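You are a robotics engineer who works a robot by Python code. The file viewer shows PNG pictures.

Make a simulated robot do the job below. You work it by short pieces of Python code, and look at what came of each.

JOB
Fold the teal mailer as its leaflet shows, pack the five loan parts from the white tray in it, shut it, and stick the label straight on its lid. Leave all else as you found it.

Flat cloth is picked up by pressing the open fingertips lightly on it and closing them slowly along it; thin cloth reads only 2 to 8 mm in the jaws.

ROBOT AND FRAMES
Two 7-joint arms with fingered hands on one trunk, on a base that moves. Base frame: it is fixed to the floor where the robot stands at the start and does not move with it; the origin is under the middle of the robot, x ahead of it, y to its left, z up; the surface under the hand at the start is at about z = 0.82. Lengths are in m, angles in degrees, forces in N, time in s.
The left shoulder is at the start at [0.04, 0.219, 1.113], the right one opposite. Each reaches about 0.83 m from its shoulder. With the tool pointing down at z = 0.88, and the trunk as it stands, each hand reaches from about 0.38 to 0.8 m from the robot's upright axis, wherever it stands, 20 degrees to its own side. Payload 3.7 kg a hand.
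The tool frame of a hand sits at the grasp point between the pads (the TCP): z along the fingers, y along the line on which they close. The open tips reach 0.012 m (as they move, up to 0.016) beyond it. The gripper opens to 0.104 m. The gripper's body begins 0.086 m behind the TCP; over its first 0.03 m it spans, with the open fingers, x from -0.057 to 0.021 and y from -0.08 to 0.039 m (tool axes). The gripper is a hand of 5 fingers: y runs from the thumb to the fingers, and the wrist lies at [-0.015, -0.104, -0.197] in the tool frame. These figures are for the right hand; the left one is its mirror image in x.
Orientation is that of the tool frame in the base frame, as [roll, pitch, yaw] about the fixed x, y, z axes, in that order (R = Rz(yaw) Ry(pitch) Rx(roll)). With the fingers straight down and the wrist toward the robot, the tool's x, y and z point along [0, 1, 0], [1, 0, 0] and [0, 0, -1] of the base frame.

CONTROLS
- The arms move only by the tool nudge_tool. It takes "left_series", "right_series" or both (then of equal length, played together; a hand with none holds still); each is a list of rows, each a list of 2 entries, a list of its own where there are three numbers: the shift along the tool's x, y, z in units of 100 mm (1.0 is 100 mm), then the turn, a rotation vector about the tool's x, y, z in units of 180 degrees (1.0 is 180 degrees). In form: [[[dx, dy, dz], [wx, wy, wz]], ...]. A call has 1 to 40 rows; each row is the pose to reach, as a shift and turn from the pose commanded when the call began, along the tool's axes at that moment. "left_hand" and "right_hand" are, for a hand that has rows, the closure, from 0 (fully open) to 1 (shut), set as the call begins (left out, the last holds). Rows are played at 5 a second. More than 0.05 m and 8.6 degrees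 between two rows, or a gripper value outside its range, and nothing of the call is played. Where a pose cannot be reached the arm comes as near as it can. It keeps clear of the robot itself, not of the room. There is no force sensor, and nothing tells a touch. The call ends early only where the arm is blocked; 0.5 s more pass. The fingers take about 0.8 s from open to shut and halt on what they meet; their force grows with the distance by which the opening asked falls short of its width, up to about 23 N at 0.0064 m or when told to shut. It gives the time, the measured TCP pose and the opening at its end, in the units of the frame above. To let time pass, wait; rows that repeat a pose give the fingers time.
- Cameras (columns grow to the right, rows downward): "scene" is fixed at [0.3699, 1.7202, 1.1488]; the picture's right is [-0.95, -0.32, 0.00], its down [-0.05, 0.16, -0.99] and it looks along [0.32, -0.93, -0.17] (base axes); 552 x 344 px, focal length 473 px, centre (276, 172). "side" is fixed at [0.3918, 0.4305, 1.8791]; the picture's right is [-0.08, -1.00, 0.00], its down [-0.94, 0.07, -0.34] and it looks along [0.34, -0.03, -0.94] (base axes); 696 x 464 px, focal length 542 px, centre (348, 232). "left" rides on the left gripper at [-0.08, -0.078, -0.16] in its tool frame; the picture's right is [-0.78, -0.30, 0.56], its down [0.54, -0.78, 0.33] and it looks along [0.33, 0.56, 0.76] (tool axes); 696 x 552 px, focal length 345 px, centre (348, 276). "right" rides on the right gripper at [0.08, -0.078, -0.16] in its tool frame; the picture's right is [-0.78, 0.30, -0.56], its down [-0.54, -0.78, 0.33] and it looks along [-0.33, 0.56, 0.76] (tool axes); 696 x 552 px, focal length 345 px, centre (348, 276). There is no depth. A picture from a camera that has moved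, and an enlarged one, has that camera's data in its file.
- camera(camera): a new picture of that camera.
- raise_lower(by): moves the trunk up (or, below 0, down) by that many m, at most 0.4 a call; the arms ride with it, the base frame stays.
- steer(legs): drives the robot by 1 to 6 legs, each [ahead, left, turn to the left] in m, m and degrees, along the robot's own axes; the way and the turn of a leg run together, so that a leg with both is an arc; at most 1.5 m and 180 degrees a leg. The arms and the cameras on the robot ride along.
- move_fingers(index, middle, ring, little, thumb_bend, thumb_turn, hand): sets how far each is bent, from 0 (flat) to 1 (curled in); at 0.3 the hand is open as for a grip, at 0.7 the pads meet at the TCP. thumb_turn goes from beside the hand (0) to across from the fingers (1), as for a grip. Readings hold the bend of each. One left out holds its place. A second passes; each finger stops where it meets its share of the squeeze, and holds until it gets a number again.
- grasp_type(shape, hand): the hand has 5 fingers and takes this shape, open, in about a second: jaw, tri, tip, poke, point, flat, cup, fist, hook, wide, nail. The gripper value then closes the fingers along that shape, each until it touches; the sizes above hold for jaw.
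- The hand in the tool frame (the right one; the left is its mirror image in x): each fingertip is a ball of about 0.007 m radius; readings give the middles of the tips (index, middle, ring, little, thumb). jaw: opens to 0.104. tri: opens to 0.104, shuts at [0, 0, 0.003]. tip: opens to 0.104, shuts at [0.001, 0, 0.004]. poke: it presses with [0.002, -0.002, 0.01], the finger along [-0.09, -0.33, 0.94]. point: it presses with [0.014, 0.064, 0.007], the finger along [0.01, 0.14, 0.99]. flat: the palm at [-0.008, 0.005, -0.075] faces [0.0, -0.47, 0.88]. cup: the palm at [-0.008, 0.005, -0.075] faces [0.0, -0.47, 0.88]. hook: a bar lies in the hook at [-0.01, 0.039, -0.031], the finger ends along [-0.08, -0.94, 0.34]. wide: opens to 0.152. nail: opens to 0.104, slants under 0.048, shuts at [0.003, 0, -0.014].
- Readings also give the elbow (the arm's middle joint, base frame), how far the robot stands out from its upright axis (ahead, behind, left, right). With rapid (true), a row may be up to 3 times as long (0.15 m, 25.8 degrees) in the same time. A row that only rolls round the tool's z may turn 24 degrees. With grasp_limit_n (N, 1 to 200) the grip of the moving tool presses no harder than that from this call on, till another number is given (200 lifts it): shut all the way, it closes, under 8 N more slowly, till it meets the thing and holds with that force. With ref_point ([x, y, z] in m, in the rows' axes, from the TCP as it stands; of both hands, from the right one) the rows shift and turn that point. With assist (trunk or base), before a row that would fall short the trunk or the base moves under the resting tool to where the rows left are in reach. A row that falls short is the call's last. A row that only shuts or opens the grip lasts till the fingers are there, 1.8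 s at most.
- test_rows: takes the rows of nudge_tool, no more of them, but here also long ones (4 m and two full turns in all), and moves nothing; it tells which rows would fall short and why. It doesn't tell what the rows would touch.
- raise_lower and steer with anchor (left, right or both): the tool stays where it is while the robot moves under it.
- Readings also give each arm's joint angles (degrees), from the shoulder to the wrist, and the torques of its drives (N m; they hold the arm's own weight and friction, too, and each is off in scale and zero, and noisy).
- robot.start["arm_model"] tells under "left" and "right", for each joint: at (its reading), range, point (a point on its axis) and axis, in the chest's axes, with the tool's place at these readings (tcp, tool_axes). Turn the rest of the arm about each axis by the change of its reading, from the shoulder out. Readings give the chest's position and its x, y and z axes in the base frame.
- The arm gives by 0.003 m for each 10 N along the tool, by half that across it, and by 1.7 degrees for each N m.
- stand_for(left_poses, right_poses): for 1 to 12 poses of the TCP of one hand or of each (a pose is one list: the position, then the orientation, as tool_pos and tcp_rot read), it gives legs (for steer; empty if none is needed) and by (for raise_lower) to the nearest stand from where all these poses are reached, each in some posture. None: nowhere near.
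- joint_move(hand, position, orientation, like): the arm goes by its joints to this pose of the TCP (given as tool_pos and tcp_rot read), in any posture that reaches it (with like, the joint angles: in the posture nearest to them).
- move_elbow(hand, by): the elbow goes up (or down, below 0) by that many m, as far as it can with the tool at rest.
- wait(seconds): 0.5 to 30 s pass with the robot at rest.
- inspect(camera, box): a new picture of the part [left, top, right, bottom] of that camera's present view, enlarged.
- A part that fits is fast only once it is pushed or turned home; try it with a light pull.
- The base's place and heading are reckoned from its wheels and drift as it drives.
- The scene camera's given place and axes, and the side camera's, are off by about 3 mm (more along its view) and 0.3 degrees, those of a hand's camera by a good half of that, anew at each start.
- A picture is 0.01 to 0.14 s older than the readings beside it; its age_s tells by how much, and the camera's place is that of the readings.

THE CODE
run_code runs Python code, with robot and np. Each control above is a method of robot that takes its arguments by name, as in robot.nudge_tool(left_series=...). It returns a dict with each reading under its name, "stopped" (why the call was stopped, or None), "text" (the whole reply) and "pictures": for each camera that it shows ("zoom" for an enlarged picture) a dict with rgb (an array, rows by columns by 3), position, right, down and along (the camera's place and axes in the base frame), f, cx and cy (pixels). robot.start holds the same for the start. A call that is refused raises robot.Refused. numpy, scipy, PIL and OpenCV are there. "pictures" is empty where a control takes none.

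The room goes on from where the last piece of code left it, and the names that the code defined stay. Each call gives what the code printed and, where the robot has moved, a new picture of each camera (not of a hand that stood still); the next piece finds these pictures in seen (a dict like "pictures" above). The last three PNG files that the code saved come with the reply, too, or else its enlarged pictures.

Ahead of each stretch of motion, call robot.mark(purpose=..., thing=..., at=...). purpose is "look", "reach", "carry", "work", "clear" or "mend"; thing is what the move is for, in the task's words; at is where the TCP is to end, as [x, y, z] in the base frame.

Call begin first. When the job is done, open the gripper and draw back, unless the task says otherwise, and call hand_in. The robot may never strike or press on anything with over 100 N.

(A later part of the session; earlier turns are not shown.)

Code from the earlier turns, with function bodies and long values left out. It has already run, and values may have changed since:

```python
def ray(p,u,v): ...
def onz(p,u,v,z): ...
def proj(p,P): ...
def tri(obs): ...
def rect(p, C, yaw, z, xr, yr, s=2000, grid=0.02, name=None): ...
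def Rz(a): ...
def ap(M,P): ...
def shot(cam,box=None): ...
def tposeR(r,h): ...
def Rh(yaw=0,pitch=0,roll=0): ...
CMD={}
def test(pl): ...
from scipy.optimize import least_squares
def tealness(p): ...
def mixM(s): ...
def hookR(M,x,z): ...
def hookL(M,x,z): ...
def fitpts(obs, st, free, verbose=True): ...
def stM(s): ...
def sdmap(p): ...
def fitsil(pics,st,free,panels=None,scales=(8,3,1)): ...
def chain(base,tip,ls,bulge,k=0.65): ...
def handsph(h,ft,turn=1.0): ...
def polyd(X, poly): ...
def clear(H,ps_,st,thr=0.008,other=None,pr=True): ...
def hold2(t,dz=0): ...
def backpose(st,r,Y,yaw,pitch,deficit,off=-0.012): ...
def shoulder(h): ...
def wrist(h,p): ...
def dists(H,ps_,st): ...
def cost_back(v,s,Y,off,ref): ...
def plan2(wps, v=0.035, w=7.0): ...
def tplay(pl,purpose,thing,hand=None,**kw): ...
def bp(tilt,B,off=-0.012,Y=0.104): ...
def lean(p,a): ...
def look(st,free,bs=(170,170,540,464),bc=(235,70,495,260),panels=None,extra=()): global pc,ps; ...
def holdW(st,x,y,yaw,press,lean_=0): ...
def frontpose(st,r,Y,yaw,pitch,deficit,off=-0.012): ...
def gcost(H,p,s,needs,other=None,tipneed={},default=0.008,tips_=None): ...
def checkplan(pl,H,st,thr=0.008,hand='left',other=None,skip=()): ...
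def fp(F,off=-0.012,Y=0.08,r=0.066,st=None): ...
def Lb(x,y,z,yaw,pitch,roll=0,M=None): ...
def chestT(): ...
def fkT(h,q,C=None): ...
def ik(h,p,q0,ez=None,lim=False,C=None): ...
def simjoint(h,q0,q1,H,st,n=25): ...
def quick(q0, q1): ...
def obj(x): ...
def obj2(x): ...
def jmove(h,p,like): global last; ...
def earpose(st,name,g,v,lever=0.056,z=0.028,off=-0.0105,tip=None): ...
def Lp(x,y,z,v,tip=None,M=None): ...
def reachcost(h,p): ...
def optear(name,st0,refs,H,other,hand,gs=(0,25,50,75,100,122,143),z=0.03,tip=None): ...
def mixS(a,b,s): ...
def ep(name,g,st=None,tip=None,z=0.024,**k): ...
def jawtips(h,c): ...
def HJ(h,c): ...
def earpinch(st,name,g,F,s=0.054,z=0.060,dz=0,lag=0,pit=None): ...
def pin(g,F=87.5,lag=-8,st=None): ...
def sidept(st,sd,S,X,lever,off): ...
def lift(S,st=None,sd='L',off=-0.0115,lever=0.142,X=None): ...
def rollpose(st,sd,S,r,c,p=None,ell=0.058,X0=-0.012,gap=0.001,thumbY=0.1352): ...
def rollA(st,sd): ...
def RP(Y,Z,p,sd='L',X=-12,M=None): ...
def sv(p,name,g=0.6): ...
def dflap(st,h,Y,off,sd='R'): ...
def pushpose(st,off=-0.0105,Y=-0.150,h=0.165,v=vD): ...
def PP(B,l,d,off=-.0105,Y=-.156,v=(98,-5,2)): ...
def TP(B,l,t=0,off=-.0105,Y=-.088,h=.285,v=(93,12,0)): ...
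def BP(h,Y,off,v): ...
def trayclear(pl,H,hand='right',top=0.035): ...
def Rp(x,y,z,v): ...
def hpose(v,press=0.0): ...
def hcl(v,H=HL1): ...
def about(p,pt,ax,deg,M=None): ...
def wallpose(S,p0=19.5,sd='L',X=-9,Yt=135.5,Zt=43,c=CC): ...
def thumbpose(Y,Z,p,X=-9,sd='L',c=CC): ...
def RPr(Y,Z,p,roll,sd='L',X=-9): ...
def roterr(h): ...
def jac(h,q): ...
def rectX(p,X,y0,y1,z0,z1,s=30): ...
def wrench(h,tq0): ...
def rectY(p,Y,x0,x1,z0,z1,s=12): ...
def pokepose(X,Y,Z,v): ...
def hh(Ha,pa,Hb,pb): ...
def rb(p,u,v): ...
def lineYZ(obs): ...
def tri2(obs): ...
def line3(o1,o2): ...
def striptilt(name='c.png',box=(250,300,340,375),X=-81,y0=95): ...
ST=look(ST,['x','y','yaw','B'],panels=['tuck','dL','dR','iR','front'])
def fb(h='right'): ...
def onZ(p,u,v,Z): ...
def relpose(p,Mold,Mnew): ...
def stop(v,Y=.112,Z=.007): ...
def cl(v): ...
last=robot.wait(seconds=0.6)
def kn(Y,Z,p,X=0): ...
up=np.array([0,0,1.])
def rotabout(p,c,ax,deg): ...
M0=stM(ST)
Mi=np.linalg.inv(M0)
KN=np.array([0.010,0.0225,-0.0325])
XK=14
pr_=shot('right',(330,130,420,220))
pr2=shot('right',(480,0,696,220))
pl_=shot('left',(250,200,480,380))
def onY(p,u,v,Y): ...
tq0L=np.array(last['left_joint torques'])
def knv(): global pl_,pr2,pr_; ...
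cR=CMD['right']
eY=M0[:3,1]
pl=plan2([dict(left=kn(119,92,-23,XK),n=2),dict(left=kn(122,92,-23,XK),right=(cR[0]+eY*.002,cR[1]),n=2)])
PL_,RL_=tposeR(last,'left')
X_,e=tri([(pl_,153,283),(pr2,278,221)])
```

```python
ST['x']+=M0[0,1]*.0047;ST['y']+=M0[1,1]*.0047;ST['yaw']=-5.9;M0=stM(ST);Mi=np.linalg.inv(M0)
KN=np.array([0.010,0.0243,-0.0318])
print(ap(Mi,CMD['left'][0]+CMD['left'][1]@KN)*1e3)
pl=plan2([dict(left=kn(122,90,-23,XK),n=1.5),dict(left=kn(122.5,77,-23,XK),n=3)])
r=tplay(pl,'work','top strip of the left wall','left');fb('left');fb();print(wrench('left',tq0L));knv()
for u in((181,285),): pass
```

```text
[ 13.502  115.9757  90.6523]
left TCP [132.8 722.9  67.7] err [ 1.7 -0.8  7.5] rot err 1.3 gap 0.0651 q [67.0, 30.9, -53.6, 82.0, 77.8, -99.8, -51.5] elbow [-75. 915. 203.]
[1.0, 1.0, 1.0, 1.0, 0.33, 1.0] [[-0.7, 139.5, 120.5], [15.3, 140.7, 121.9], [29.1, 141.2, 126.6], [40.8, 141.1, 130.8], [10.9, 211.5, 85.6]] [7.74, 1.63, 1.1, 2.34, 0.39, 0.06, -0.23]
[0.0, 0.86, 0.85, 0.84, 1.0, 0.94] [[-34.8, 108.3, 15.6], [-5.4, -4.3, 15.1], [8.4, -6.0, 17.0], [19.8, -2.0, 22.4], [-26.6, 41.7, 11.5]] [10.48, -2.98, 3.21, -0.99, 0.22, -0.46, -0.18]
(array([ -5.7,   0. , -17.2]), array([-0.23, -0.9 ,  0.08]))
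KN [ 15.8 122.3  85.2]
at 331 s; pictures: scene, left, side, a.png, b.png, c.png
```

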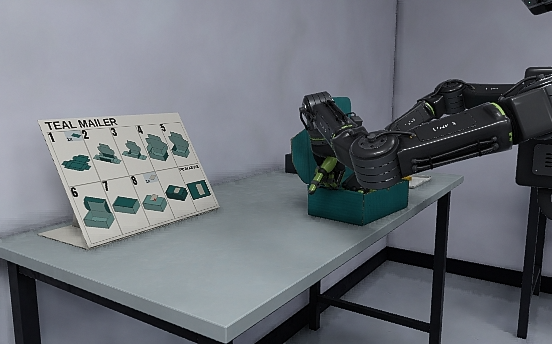

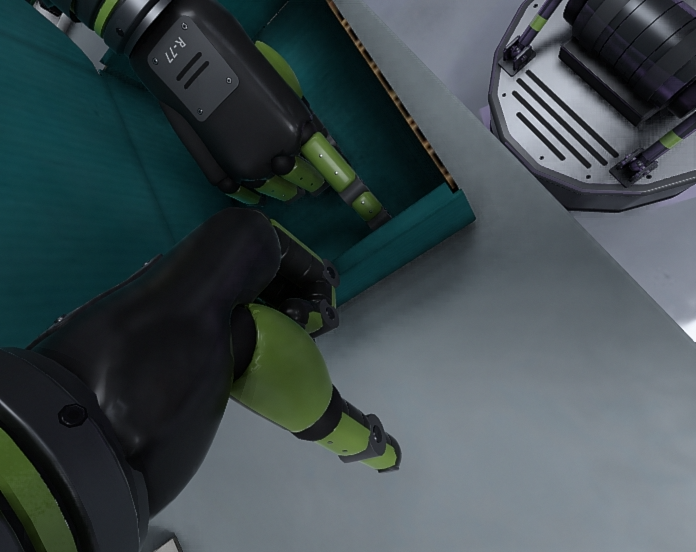

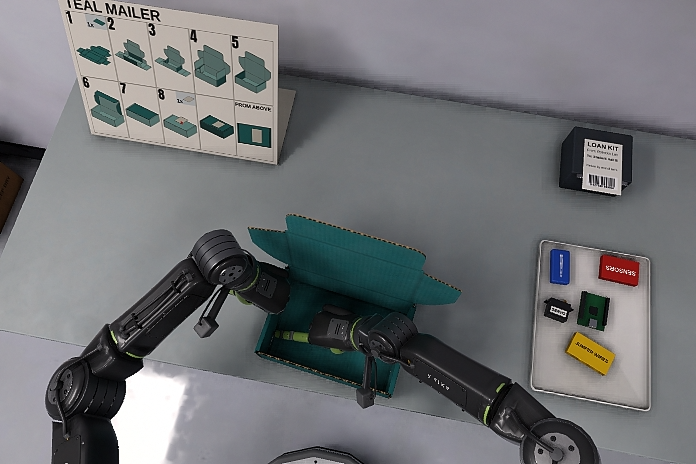

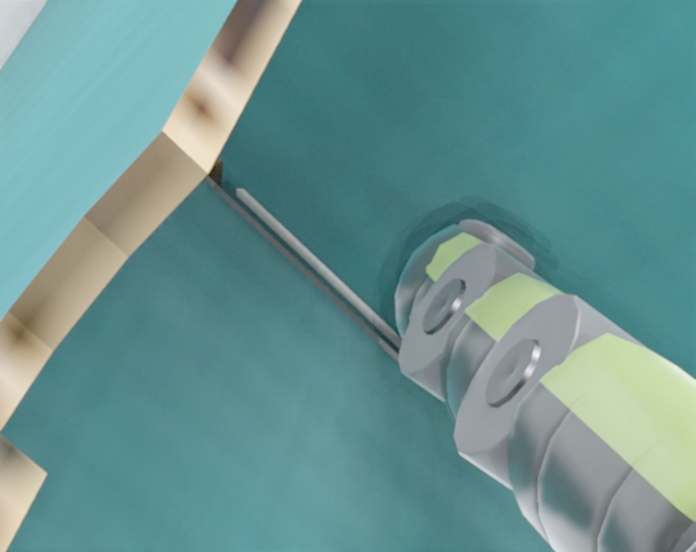

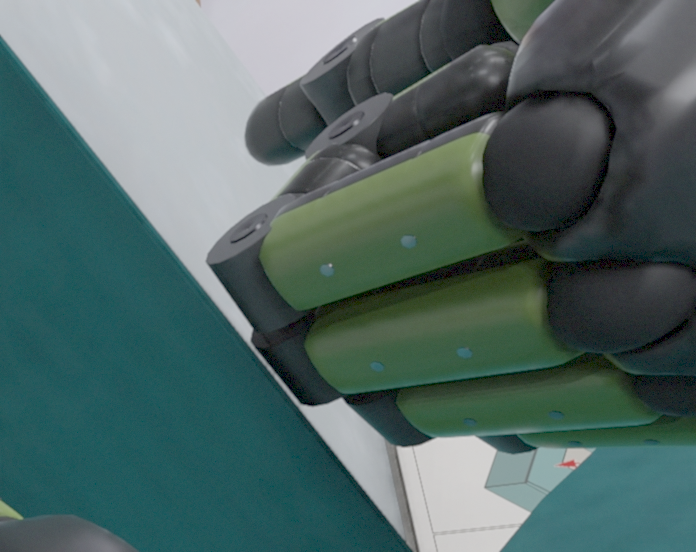

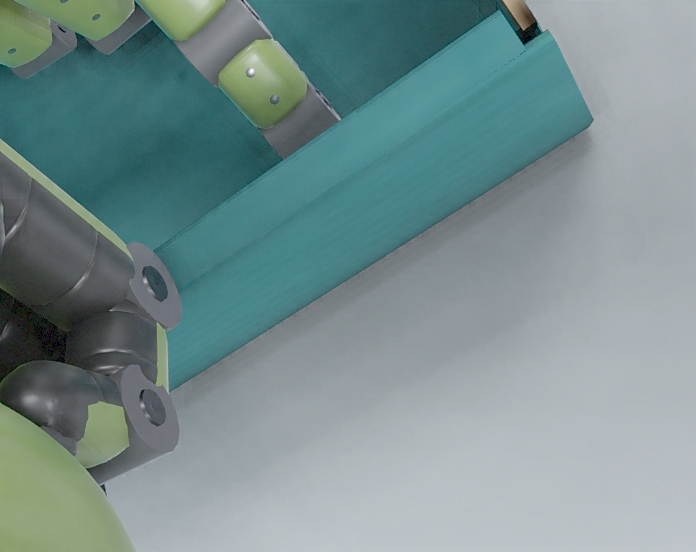

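```python
for u in((162,249),(340,120),(500,12)): print('ridge',onZ(pl_,*u,80))
for u in((182,290),(548,31)): print('outer',onZ(pl_,*u,77.5))
for u in((172,390),(593,122)): print('foot',onZ(pl_,*u,-2))
PL_,RL_=tposeR(last,'left')
for nm,u,x in(('idx s1',(327,270),-.009),('idx s2',(408,241),-.009),('mid s1',(377,367),.0100),('mid s2',(464,353),.0102),('ring s1',(470,422),.027),('ring s2',(556,414),.028)):
    o,d=ray(pr2,*u);o=(o-PL_)@RL_;d=d@RL_;print(nm,((o+d*(x-o[0])/d[0])*1e3).round(1))
print(last['left_fingertips'])
for u in((5,42),(200,293),(412,548)): print('ridge R',onY(pr2,*u,118))
```

```text
ridge [-12.4 117.7  80. ]
ridge [-50.3 117.5  80. ]
ridge [-79.3 118.4  80. ]
outer [-10.9 125.2  77.5]
outer [-83.4 124.4  77.5]
foot [ 37.3 124.4  -2. ]
foot [-83.4 125.6  -2. ]
idx s1 [ -9.   26.4 -46.8]
idx s2 [ -9.  28. -60.]
mid s1 [ 10.   30.3 -46.1]
mid s2 [ 10.2  33.7 -60.5]
ring s1 [ 27.   30.5 -52.8]
ring s2 [ 28.   32.8 -65.4]
[[-0.0059, -0.005, -0.0582], [0.0101, -0.0065, -0.0589], [0.024, -0.0086, -0.063], [0.0357, -0.0099, -0.0668], [0.0058, -0.0586, 0.0012]]
ridge R [-65.4 118.   81.7]
ridge R [-11.  118.   80.7]
ridge R [ 61.  118.   81.3]
at 331 s; pictures: none, as the robot has not moved
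```

```python
pl=plan2([dict(left=kn(117,77,-23,XK+1),n=3)])
r=tplay(pl,'work','top strip of the left wall','left');fb('left');fb();print(wrench('left',tq0L));knv()
```

```text
left TCP [131.8 721.1  67.6] err [0.3 3.1 7.4] rot err 1.6 gap 0.0651 q [66.9, 30.5, -53.6, 81.9, 77.7, -99.7, -51.2] elbow [-74. 914. 201.]
[1.0, 1.0, 1.0, 1.0, 0.33, 1.0] [[-1.5, 138.0, 120.4], [14.4, 139.2, 123.0], [28.3, 139.8, 126.6], [40.0, 139.7, 130.8], [10.0, 209.8, 85.2]] [7.72, -1.1, 0.72, 3.05, 0.55, 1.41, -0.17]
[0.02, 0.86, 0.85, 0.84, 1.0, 0.94] [[-35.9, 105.0, 8.1], [-3.5, -3.7, 13.4], [9.0, -3.5, 15.8], [20.4, 0.6, 21.2], [-26.1, 44.1, 10.4]] [10.46, -2.22, 3.22, -1.02, 0.3, 0.05, -0.04]
(array([ -2.9,  -5.9, -19.1]), array([ 0.2 , -1.17,  0.23]))
KN [ 15.  120.6  85.3]
at 332 s; pictures: scene, right, side, a.png, b.png, c.png
```

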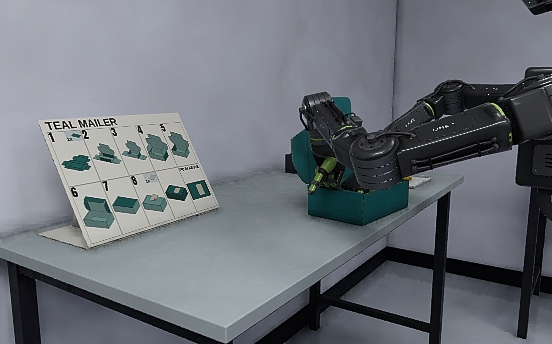

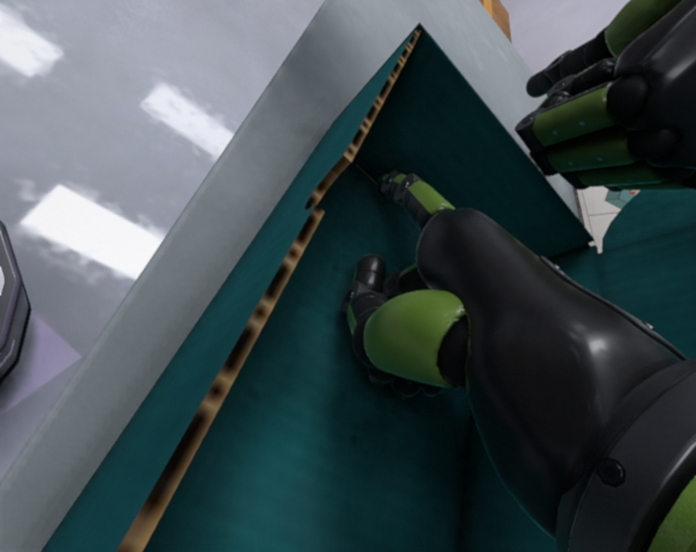

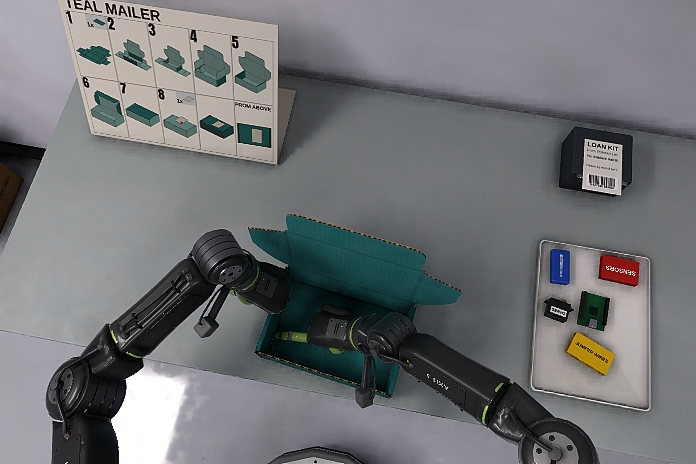

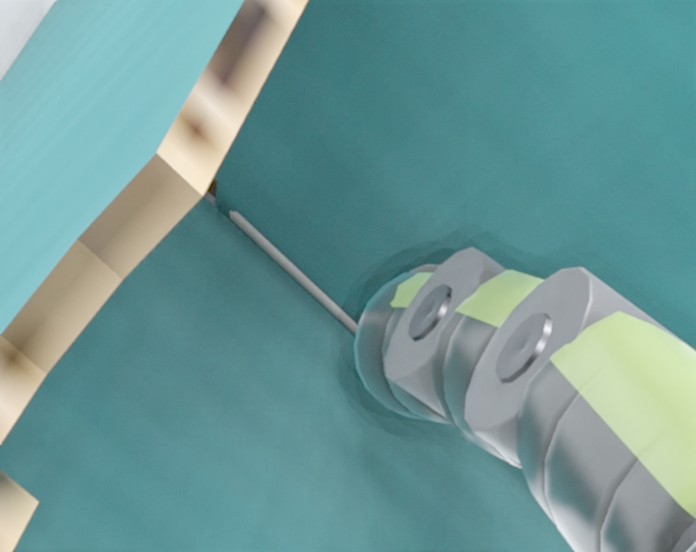

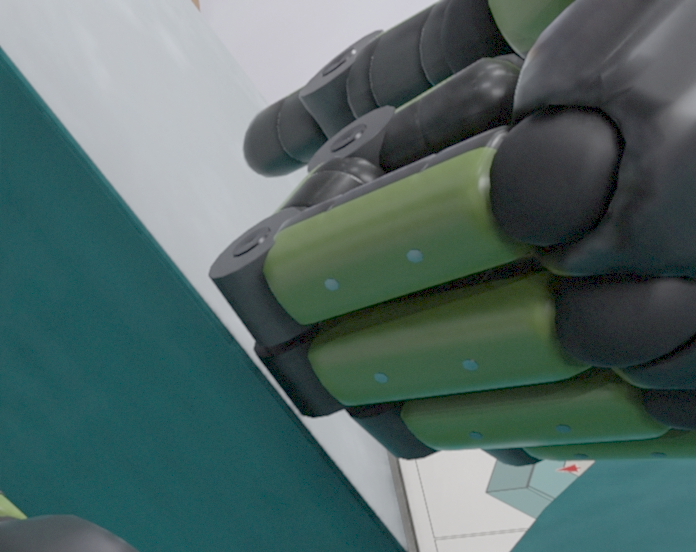

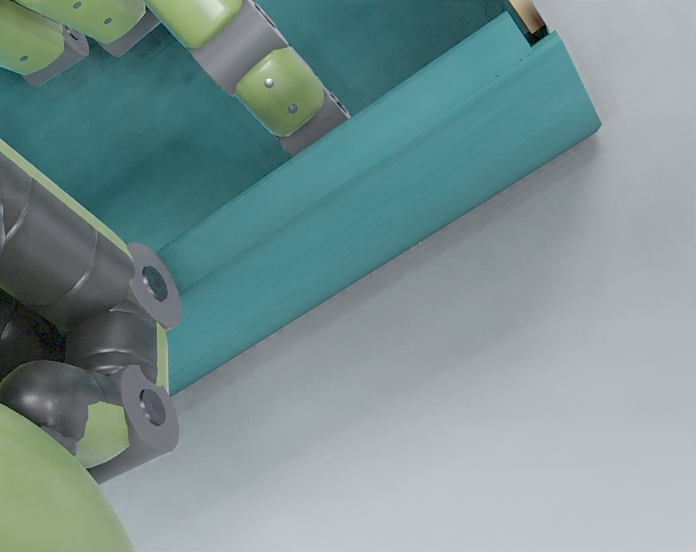

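```python
cR=CMD['right'];eY=M0[:3,1]
pl=plan2([dict(left=kn(121,78,-23,XK+1),right=(cR[0]+eY*.004,cR[1]),n=2),dict(left=kn(120,89.5,-23,XK),n=2),dict(left=kn(118.3,89,-23,XK),n=1),dict(left=kn(118.5,75,-23,XK),n=3)])
r=tplay(pl,'work','top strip of the left wall','left');fb('left');fb();print(wrench('left',tq0L));knv()
```

```text
left TCP [132.  716.8  66.5] err [ 1.2 -2.8  8.3] rot err 1.2 gap 0.0651 q [66.8, 30.2, -53.7, 82.1, 77.5, -99.7, -51.2] elbow [-74. 911. 199.]
right TCP [100.5 587.5 -11.6] err [4.9 2.  8.5] rot err 1.1 gap 0.0488 q [93.8, 17.7, -118.0, 84.7, -58.9, 28.3, 139.8] elbow [-37. 248. 310.]
[1.0, 1.0, 1.0, 1.0, 0.33, 1.0] [[-1.0, 133.4, 119.3], [13.8, 135.9, 123.9], [28.8, 135.0, 125.4], [40.5, 134.8, 129.6], [10.9, 205.4, 84.4]] [7.37, 3.31, 0.93, 1.06, -0.63, 0.44, -0.26]
[0.0, 0.85, 0.85, 0.84, 1.0, 0.94] [[-29.6, 113.0, 10.9], [-2.8, 3.7, 13.6], [10.0, 2.1, 17.8], [21.3, 6.1, 23.3], [-25.1, 49.7, 12.3]] [9.17, -0.41, 1.28, -1.08, 0.18, 1.11, -0.15]
(array([ -2.1,   2.9, -20.1]), array([-0.35, -0.99,  0.26]))
KN [ 15.4 116.2  84. ]
at 334 s; pictures: scene, right, left, side, a.png, b.png, c.png
```

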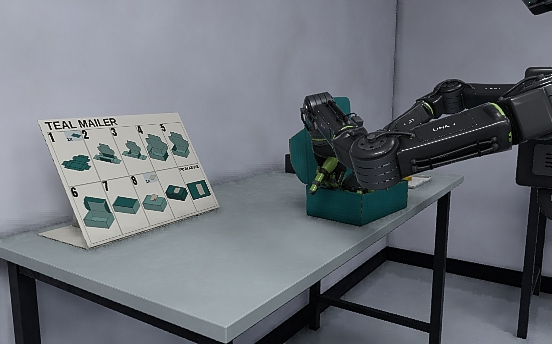

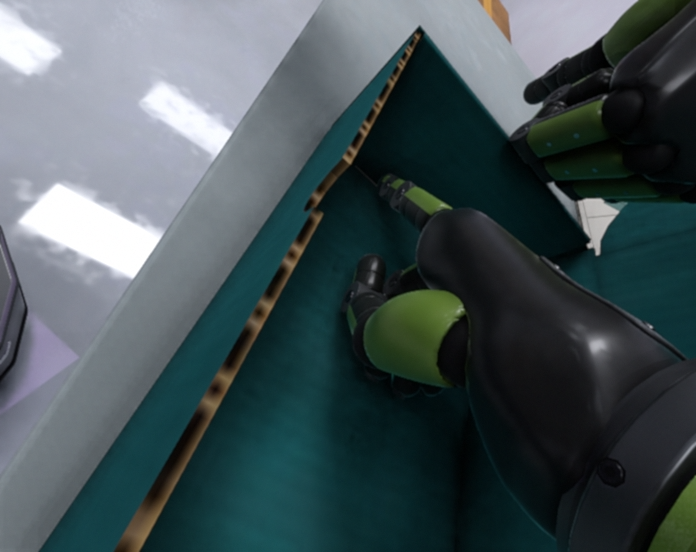

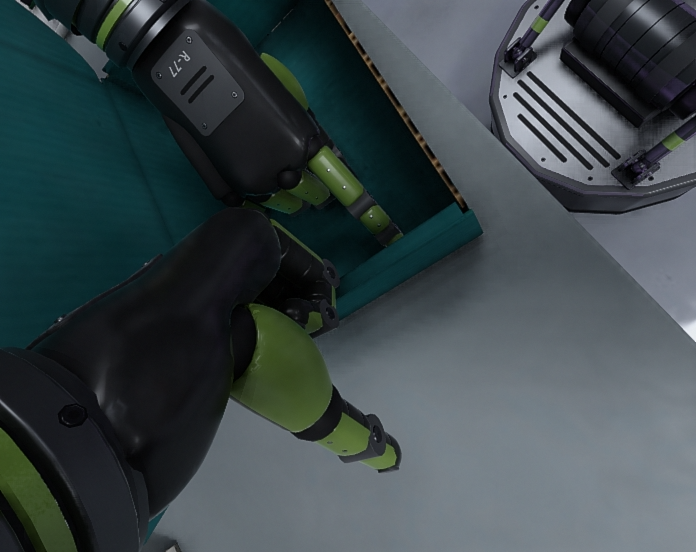

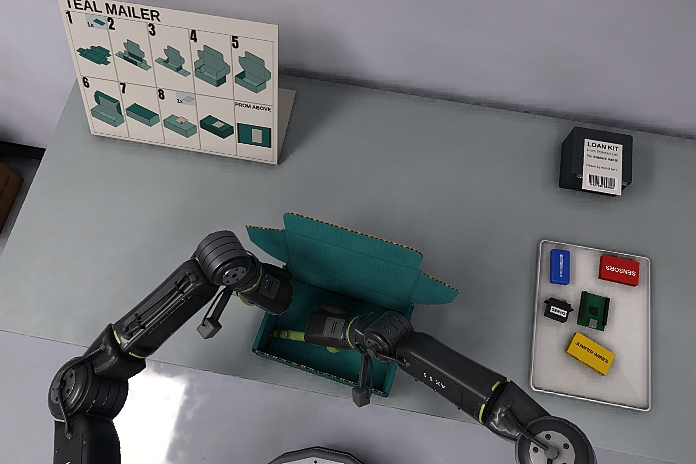

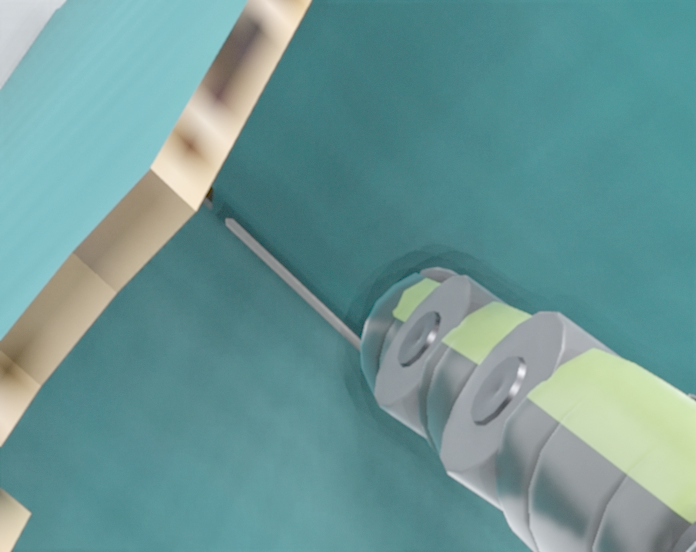

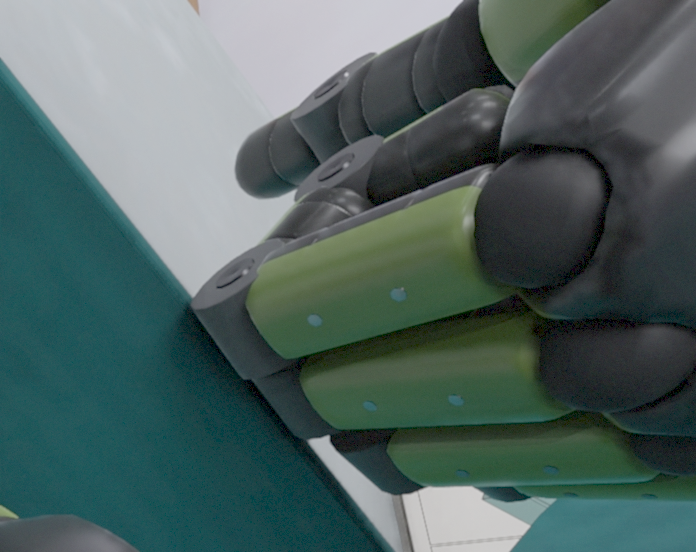

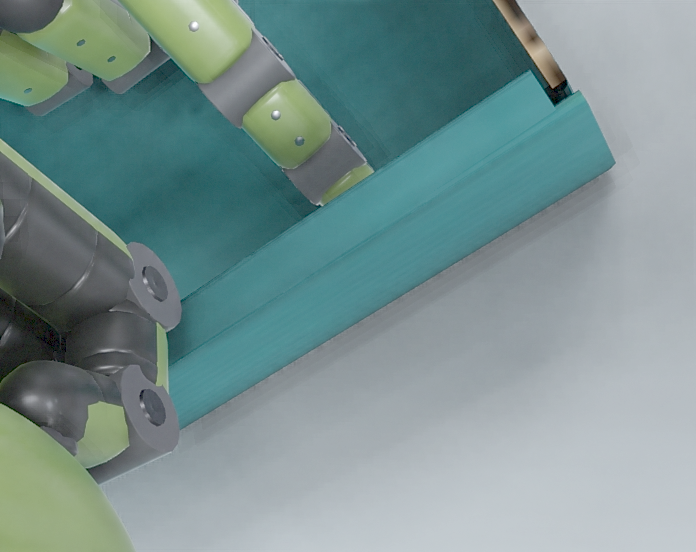

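```python
for u in((183,298),(372,174),(530,71)): print('ridge',onZ(pl_,*u,80))
for u in((172,363),(579,92)): print('outer',onZ(pl_,*u,77.5))
for u in((182,428),(614,164)): print('foot',onZ(pl_,*u,-2))
PL_,RL_=tposeR(last,'left')
for nm,u,x in(('idx s1',(315,321),-.009),('idx s2',(398,295),-.009),('mid s1',(369,406),.0100),('mid s2',(456,400),.0102)):
    o,d=ray(pr2,*u);o=(o-PL_)@RL_;d=d@RL_;print(nm,((o+d*(x-o[0])/d[0])*1e3).round(1))
print('idx PIP',ap(Mi,PL_+RL_@np.array([-.009,.0193,-.0376]))*1e3,'mid PIP',ap(Mi,PL_+RL_@np.array([.01,.021,-.0322]))*1e3)
p=shot('right',(348,152,378,182));sv(p,'a.png',.4)
p=shot('left',(240,0,320,70));sv(p,'b.png',.45)
```

```text
ridge [-12.9 122.2  80. ]
ridge [-51.2 123.3  80. ]
ridge [-79.  124.1  80. ]
outer [ -4.1 130.   77.5]
outer [-82.9 130.3  77.5]
foot [ 38.2 128.7  -2. ]
foot [-82.9 131.   -2. ]
idx s1 [ -9.   25.7 -47.4]
idx s2 [ -9.   27.2 -60.6]
mid s1 [ 10.   26.4 -46.2]
mid s2 [ 10.2  30.8 -60.7]
idx PIP [ -3.7316 118.6107  91.0202] mid PIP [ 15.3349 119.1018  85.6091]
at 334 s; pictures: a.png, b.png
```

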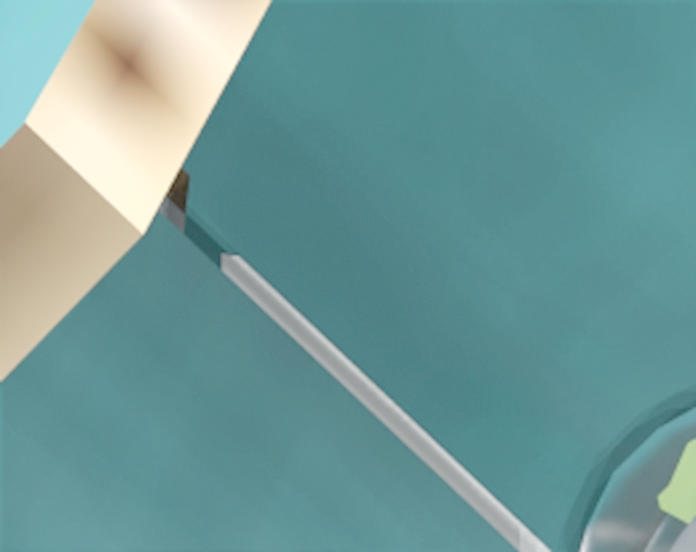

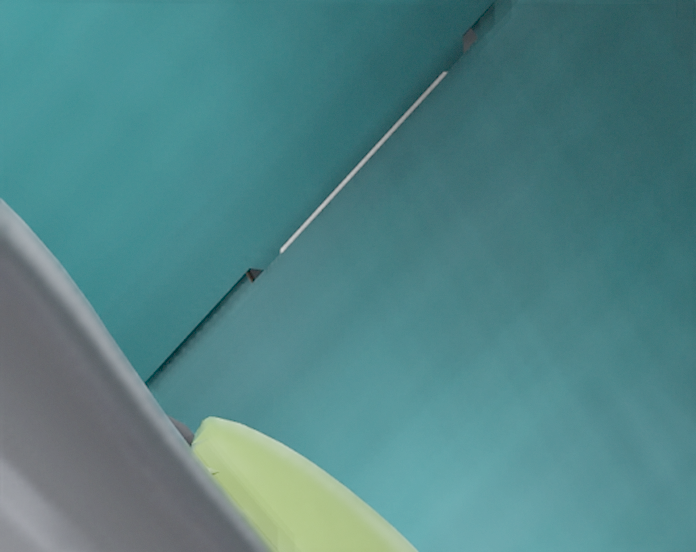

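```python
def knstep(Y,Z,n=3):
    pl=plan2([dict(left=kn(Y,Z,-23,XK),n=n)])
    r=tplay(pl,'work','top strip of the left wall','left');print(last['left_fingertips'],last['left_joint torques']);print(wrench('left',tq0L))
    P,R=tposeR(last,'left');print('KN',(ap(Mi,P+R@KN)*1e3).round(1))
def knpics():
    global pr_,pr2,pl_
    pr_=shot('right',(348,152,378,182));sv(pr_,'a.png',.4)
    pr2=shot('right',(480,40,640,220));sv(pr2,'b.png',.45)
    pl_=shot('left',(280,180,510,360));sv(pl_,'c.png',.45)
knstep(118,64);knpics()
```

```text
left TCP [131.3 715.1  62.7] err [ 0.6 -4.1 15.5] rot err 2.0 gap 0.0651 q [66.1, 30.3, -53.5, 82.4, 77.3, -98.7, -51.4] elbow [-75. 913. 197.]
[[-0.0059, -0.005, -0.0582], [0.0083, -0.0123, -0.0619], [0.024, -0.0086, -0.063], [0.0357, -0.0099, -0.0668], [0.0058, -0.0586, 0.0012]] [1.0, 4.04, -3.67, -0.24, -1.03, -0.47, -0.27]
(array([ -4.8,   3.2, -32.7]), array([ 0.3 , -1.06,  0.21]))
KN [ 14.6 114.6  80.6]
at 336 s; pictures: scene, left, side, a.png, b.png, c.png
```

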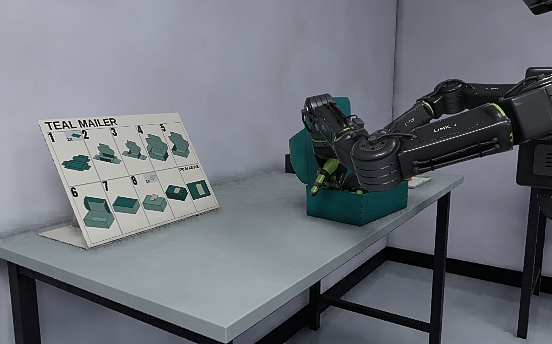

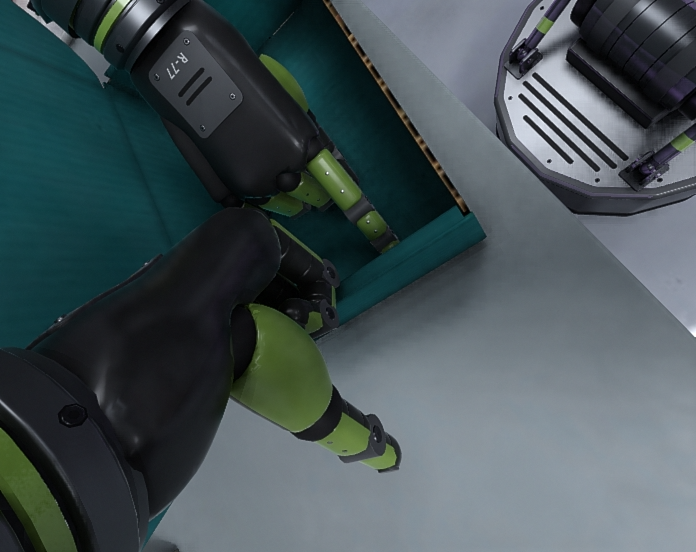

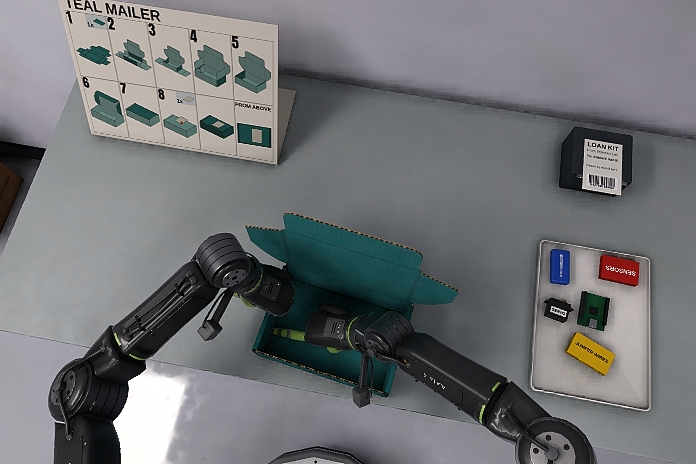

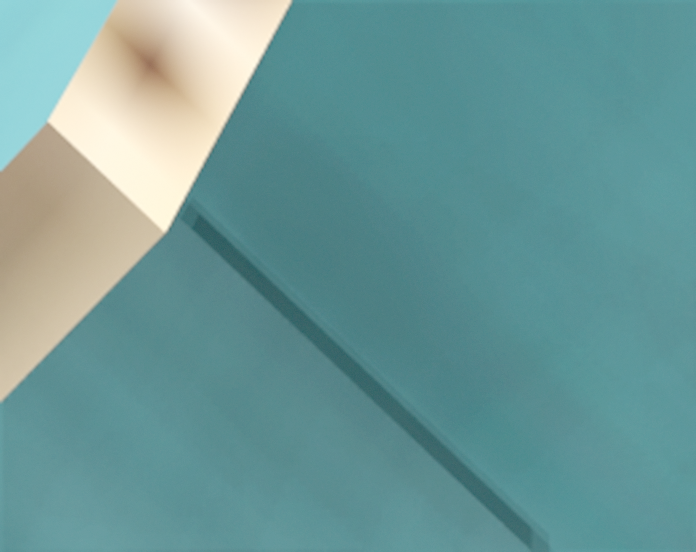

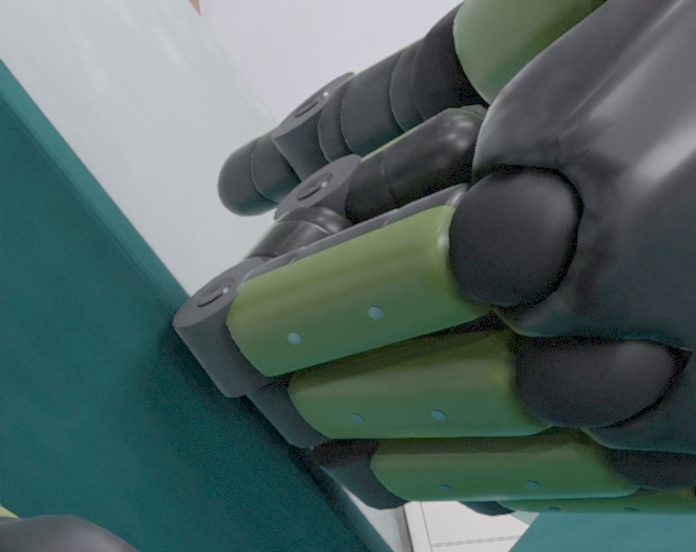

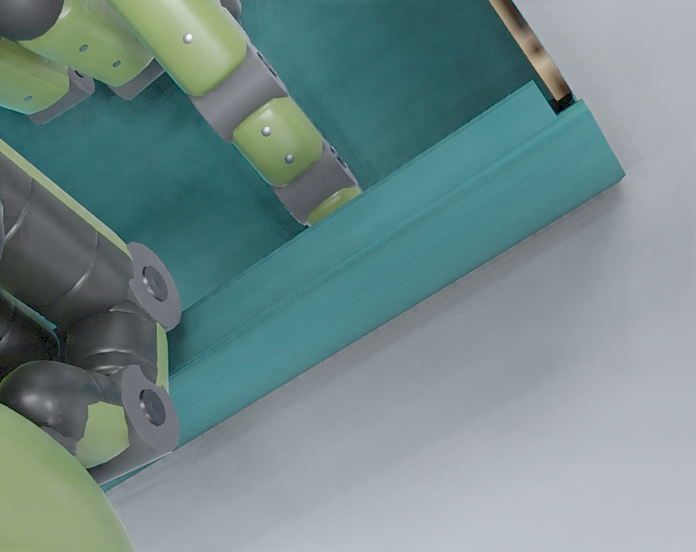

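```python
pl=plan2([dict(left=kn(117.5,61,-23,XK),n=2),dict(left=kn(117.5,61,-23,XK),n=2),dict(left=kn(117,86,-23,XK),n=3),dict(left=kn(120,104,-20,XK),n=2)])
r=tplay(pl,'work','top strip of the left wall','left');fb()
knpics()
```

```text
left TCP [131.7 722.5  85.3] err [ 0.9  2.4 -0.1] rot err 0.2 gap 0.0651 q [67.9, 30.7, -51.7, 81.7, 80.2, -101.7, -51.4] elbow [-73. 916. 205.]
[0.0, 0.85, 0.85, 0.84, 1.0, 0.94] [[-29.7, 111.6, 12.2], [-5.2, 3.1, 14.4], [7.9, 0.6, 17.2], [19.3, 4.7, 22.6], [-27.2, 48.2, 11.8]] [10.01, -0.13, 1.97, -2.05, -0.1, 0.04, -0.2]
at 338 s; pictures: scene, left, side, a.png, b.png, c.png
```

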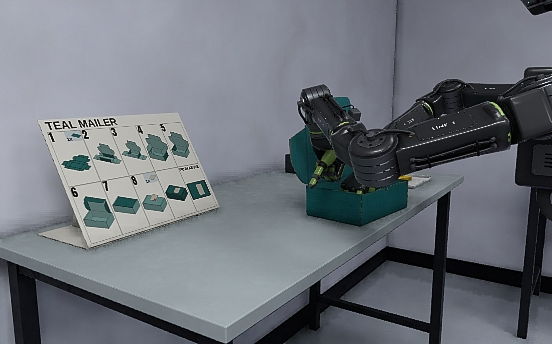

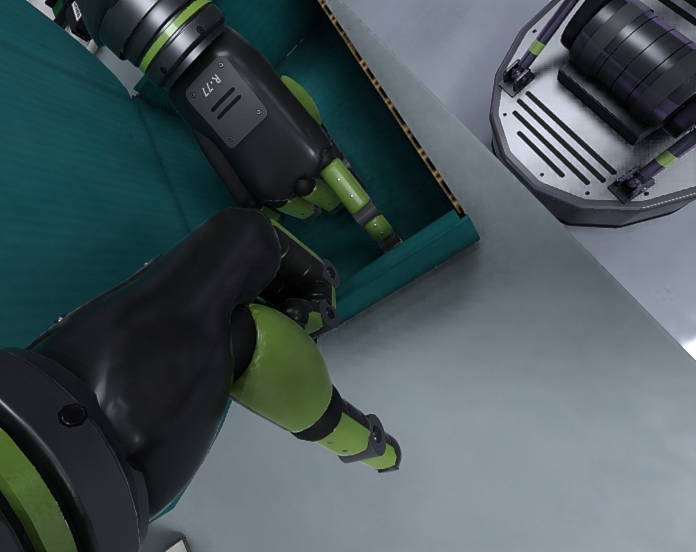

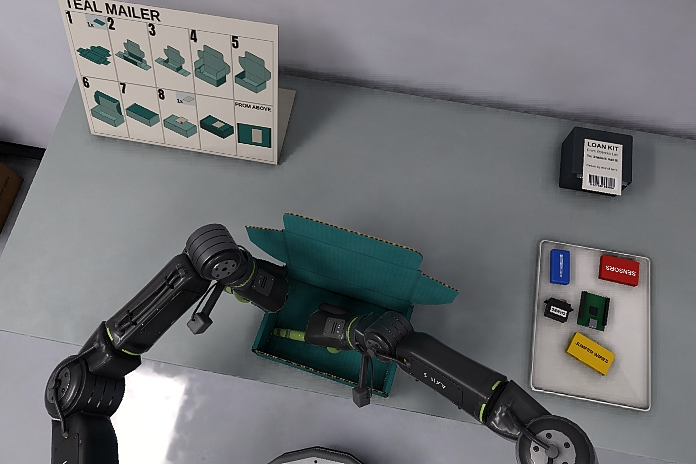

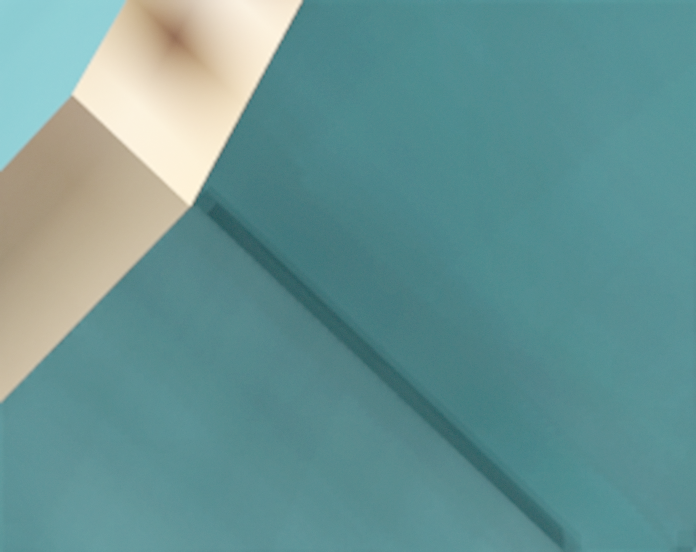

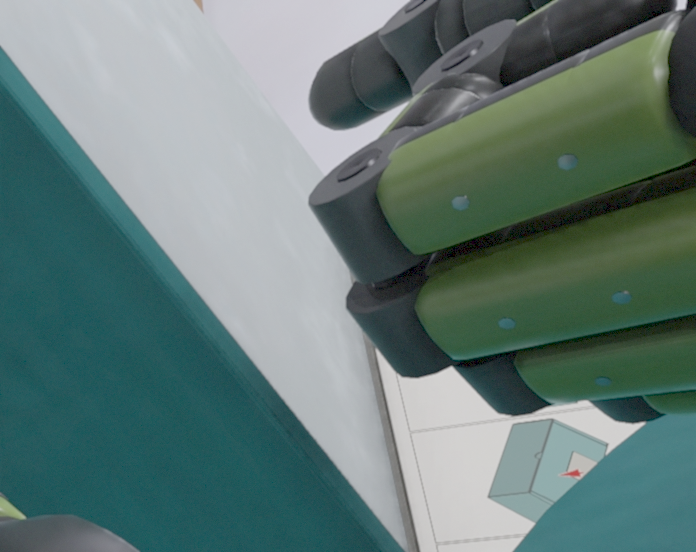

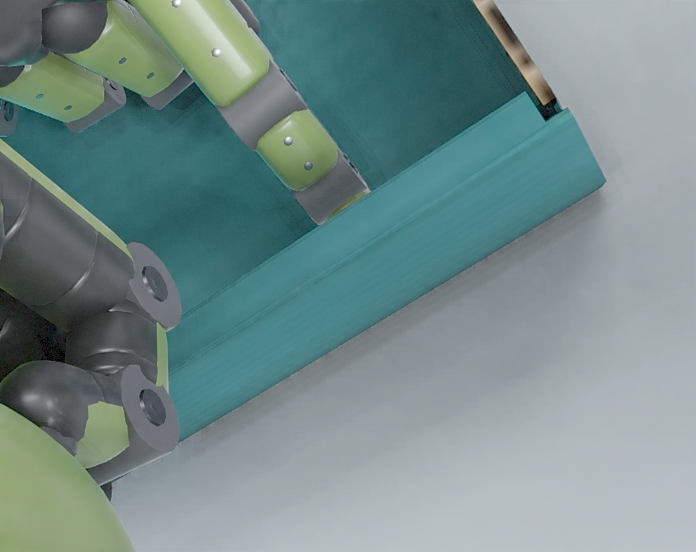

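```python
ps=shot('side',(525,232,660,415));sv(ps,'a.png',.8)
im=rect(ps,[0,0],0,0.02,(0.06,0.40),(-0.04,0.22),s=2600,grid=0.02,name='b.png')
pc=shot('scene',(380,160,450,205));sv(pc,'c.png',.7)
print(ps['position'],pc['position'])
```

```text
[-0.0516  0.5174  1.0591] [-0.4073  1.7573  0.3288]
at 338 s; pictures: a.png, b.png, c.png
```

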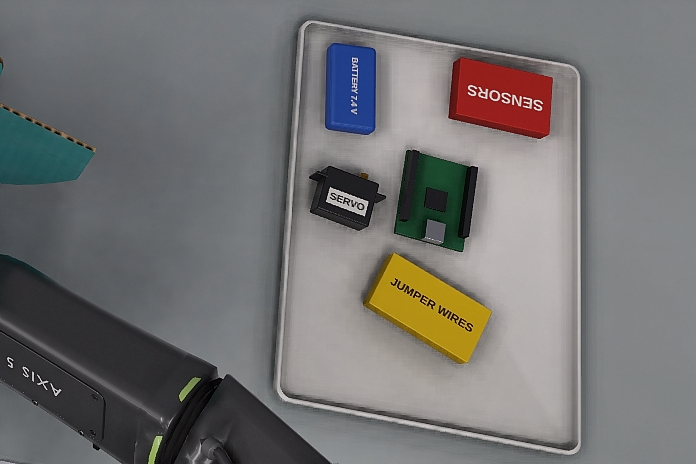

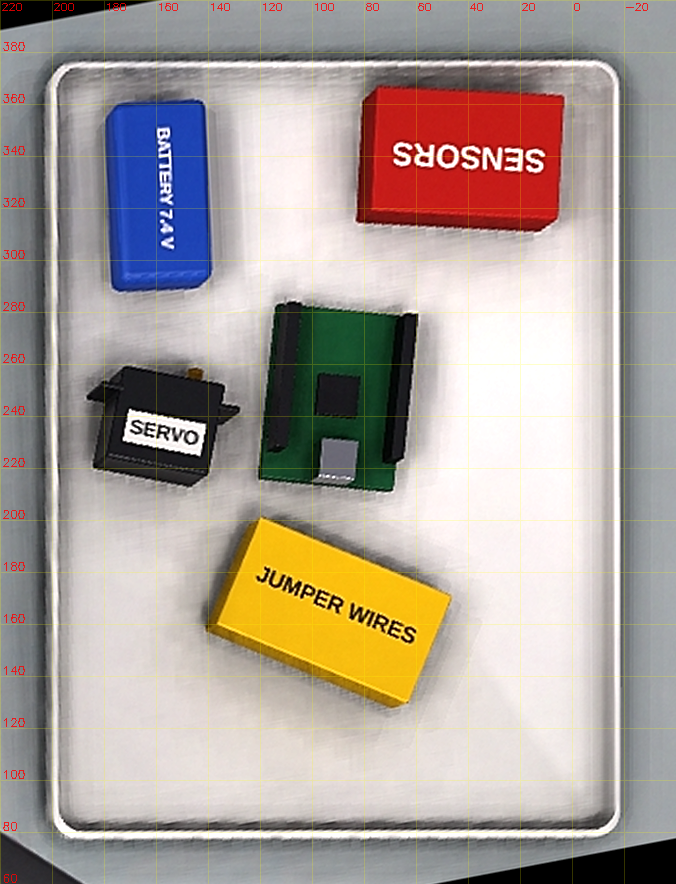

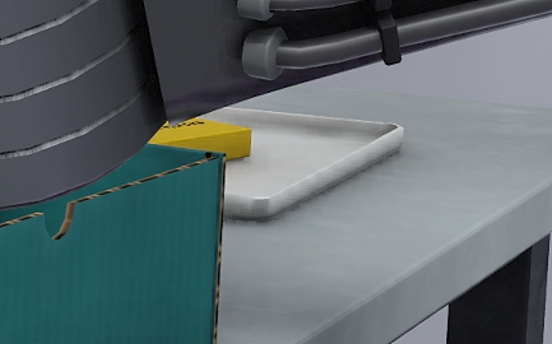

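```python
pA=shot('side',(540,240,645,295));sv(pA,'a.png',.7)
pB=shot('side',(538,283,618,337));sv(pB,'b.png',.5)
pC=shot('side',(558,325,630,380));sv(pC,'c.png',.8)
```

```text
at 338 s; pictures: a.png, b.png, c.png
```

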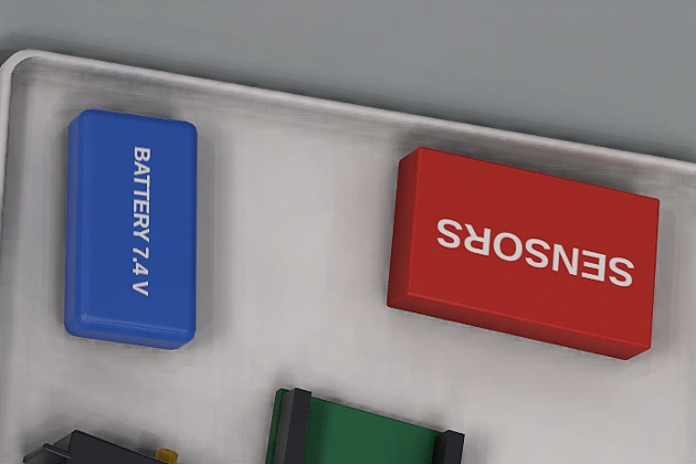

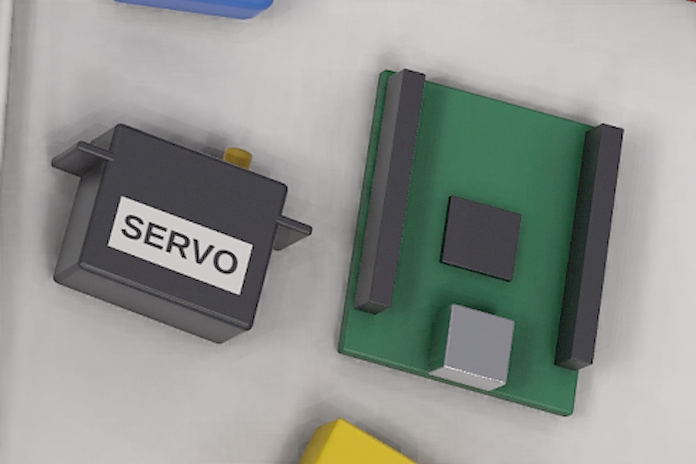

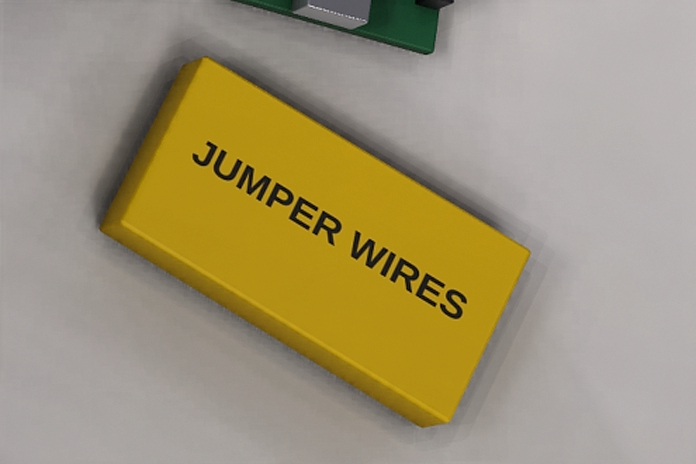

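```python
ZT=0.003
def fitcub(p,obs,x0):
    # params cx,cy,yaw,lx,ly,h ; obs: (sx,sy,top,u,v)
    def f(v):
        R=Rz(v[2]);return np.concatenate([proj(p,np.array([v[0],v[1],ZT])+R@np.array([sx*v[3]/2,sy*v[4]/2,t*v[5]]))-[u,w] for sx,sy,t,u,w in obs])
    r=least_squares(f,x0,x_scale=[.001,.001,1,.001,.001,.001]);v=r.x;print((v*[1e3,1e3,1,1e3,1e3,1e3]).round(1),np.abs(r.fun).max().round(1));return v
PARTS={}
PARTS['battery']=fitcub(pA,[(1,1,1,84,108),(1,-1,1,197,123),(-1,-1,1,195,335),(-1,1,1,81,319),(1,1,0,68,124),(-1,1,0,64,334),(-1,-1,0,176,351)],[.325,.16,0,.065,.035,.018])
PARTS['sensors']=fitcub(pA,[(1,1,1,420,146),(1,-1,1,660,199),(-1,-1,1,650,348),(-1,1,1,407,293),(1,1,0,399,161),(-1,1,0,386,306),(-1,-1,0,628,360)],[.34,.04,0,.045,.07,.02])
PARTS['servo']=fitcub(pB,[(1,1,1,118,123),(1,-1,1,289,184),(-1,-1,1,251,329),(-1,1,1,79,264),(-1,1,0,53,281),(-1,-1,0,222,345)],[.24,.16,-10,.038,.04,.02])
PARTS['board']=fitcub(pB,[(1,1,1,384,69),(-1,-1,1,574,412),(-1,1,1,341,348),(-1,1,0,338,352),(-1,-1,0,570,416),(1,1,0,380,72)],[.25,.09,-5,.068,.053,.002])
PARTS['wires']=fitcub(pC,[(1,1,1,204,56),(1,-1,1,531,251),(-1,-1,1,450,422),(-1,1,1,121,223),(1,1,0,184,65),(-1,1,0,99,230),(-1,-1,0,423,428)],[.165,.09,-20,.043,.08,.018])
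print('header L');fitcub(pB,[(1,1,1,404,69),(1,-1,1,425,74),(-1,-1,1,390,306),(-1,1,1,369,301),(-1,1,0,355,310),(-1,-1,0,376,315),(1,1,0,390,77)],[.255,.11,-5,.055,.005,.01])
print('header R');fitcub(pB,[(1,1,1,602,124),(1,-1,1,624,129),(-1,-1,1,592,365),(-1,1,1,571,359),(-1,1,0,555,365),(-1,-1,0,576,371),(1,1,0,586,132)],[.255,.065,-5,.055,.005,.01])
print('usb');fitcub(pB,[(1,1,1,452,303),(1,-1,1,515,319),(-1,-1,1,505,381),(-1,1,1,444,365),(-1,1,0,429,373),(-1,-1,0,490,391)],[.225,.09,-5,.015,.014,.01])
for u in((79,141),(52,163),(311,229),(237,150)): print((onz(pB,*u,0.018)*1e3).round(1))
```

```text
[327.8 156.1   2.4  67.3  33.7  15.6] 1.9
[342.3  38.6  -2.8  47.5  71.9  14.3] 1.0
[238.1 156.2 -10.8  35.2  39.5  17.8] 1.2
[251.5  84.7  -5.6  67.6  52.4   2.4] 1.6
[166.2  89.4 -22.4  44.6  79.8  12.8] 1.1
header L
[258.6 105.5  -5.7  56.3   4.7   8.3] 1.5
header R
[254.   60.3  -5.7  56.3   4.8   8.2] 0.6
usb
[226.   86.1  -5.2  14.9  13.9   8.6] 1.8
[253.8 179.8  18. ]
[247.6 185.5  18. ]
[243.2 127.   18. ]
[258.4 144.3  18. ]
at 338 s; pictures: none, as the robot has not moved
```

```python
s=look(dict(ST,y=ST['y']+.004),['x','y','yaw','B'],panels=['tuck','dL','dR','front'])
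ST.update({k:s[k] for k in('x','y','yaw','B')});M0=stM(ST);Mi=np.linalg.inv(M0)
cR=CMD['right'];eY=M0[:3,1]
RH=(np.array([0.09,0.20,0.15]),Rh(25,0))
wps=[dict(right=(cR[0]-eY*.012+up*.035,cR[1]),v=.03),dict(right=(cR[0]-eY*.04+up*.115,M0[:3,:3]@Rh(84,0))),dict(right=(cR[0]-eY*.21+up*.16,Rh(60,0)),left=kn(45,112,-21,XK),v=.045),dict(right=RH,left=kn(-117,101,-23,XK),v=.04)]
pl=plan2(wps)
HLn=handsph('left',np.array(last['left_fingertips']));HRn=handsph('right',np.array(last['right_fingertips']))
checkplan(pl,HRn,ST,0.008,'right',HLn);checkplan(pl,HLn,ST,0.008,'left')
print(min(hh(HRn,a,HLn,b)[0] for a,b in zip(pl['right'],pl['left'])))
t=test(pl)
```

```text
{'x': 0.1132, 'y': 0.5737, 'yaw': -6.8, 'B': 86.0} inliers 102
right (0, [('floor', 'mid2', 1.8), ('table', 'mid2', 4.8)])
right rows 15
left rows 15
26.6
every row is in reach
left fingertips at the last pose, as now bent (base frame): [[0.527, 0.35, 0.959], [0.542, 0.346, 0.959], [0.555, 0.341, 0.965], [0.566, 0.335, 0.969], [0.564, 0.412, 0.926]]
right fingertips at the last pose, as now bent (base frame): [[0.54, 0.116, 0.995], [0.435, 0.075, 0.999], [0.435, 0.061, 1.002], [0.441, 0.051, 1.007], [0.477, 0.103, 0.996]]
at 338 s; pictures: scene, side, a.png, b.png
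```

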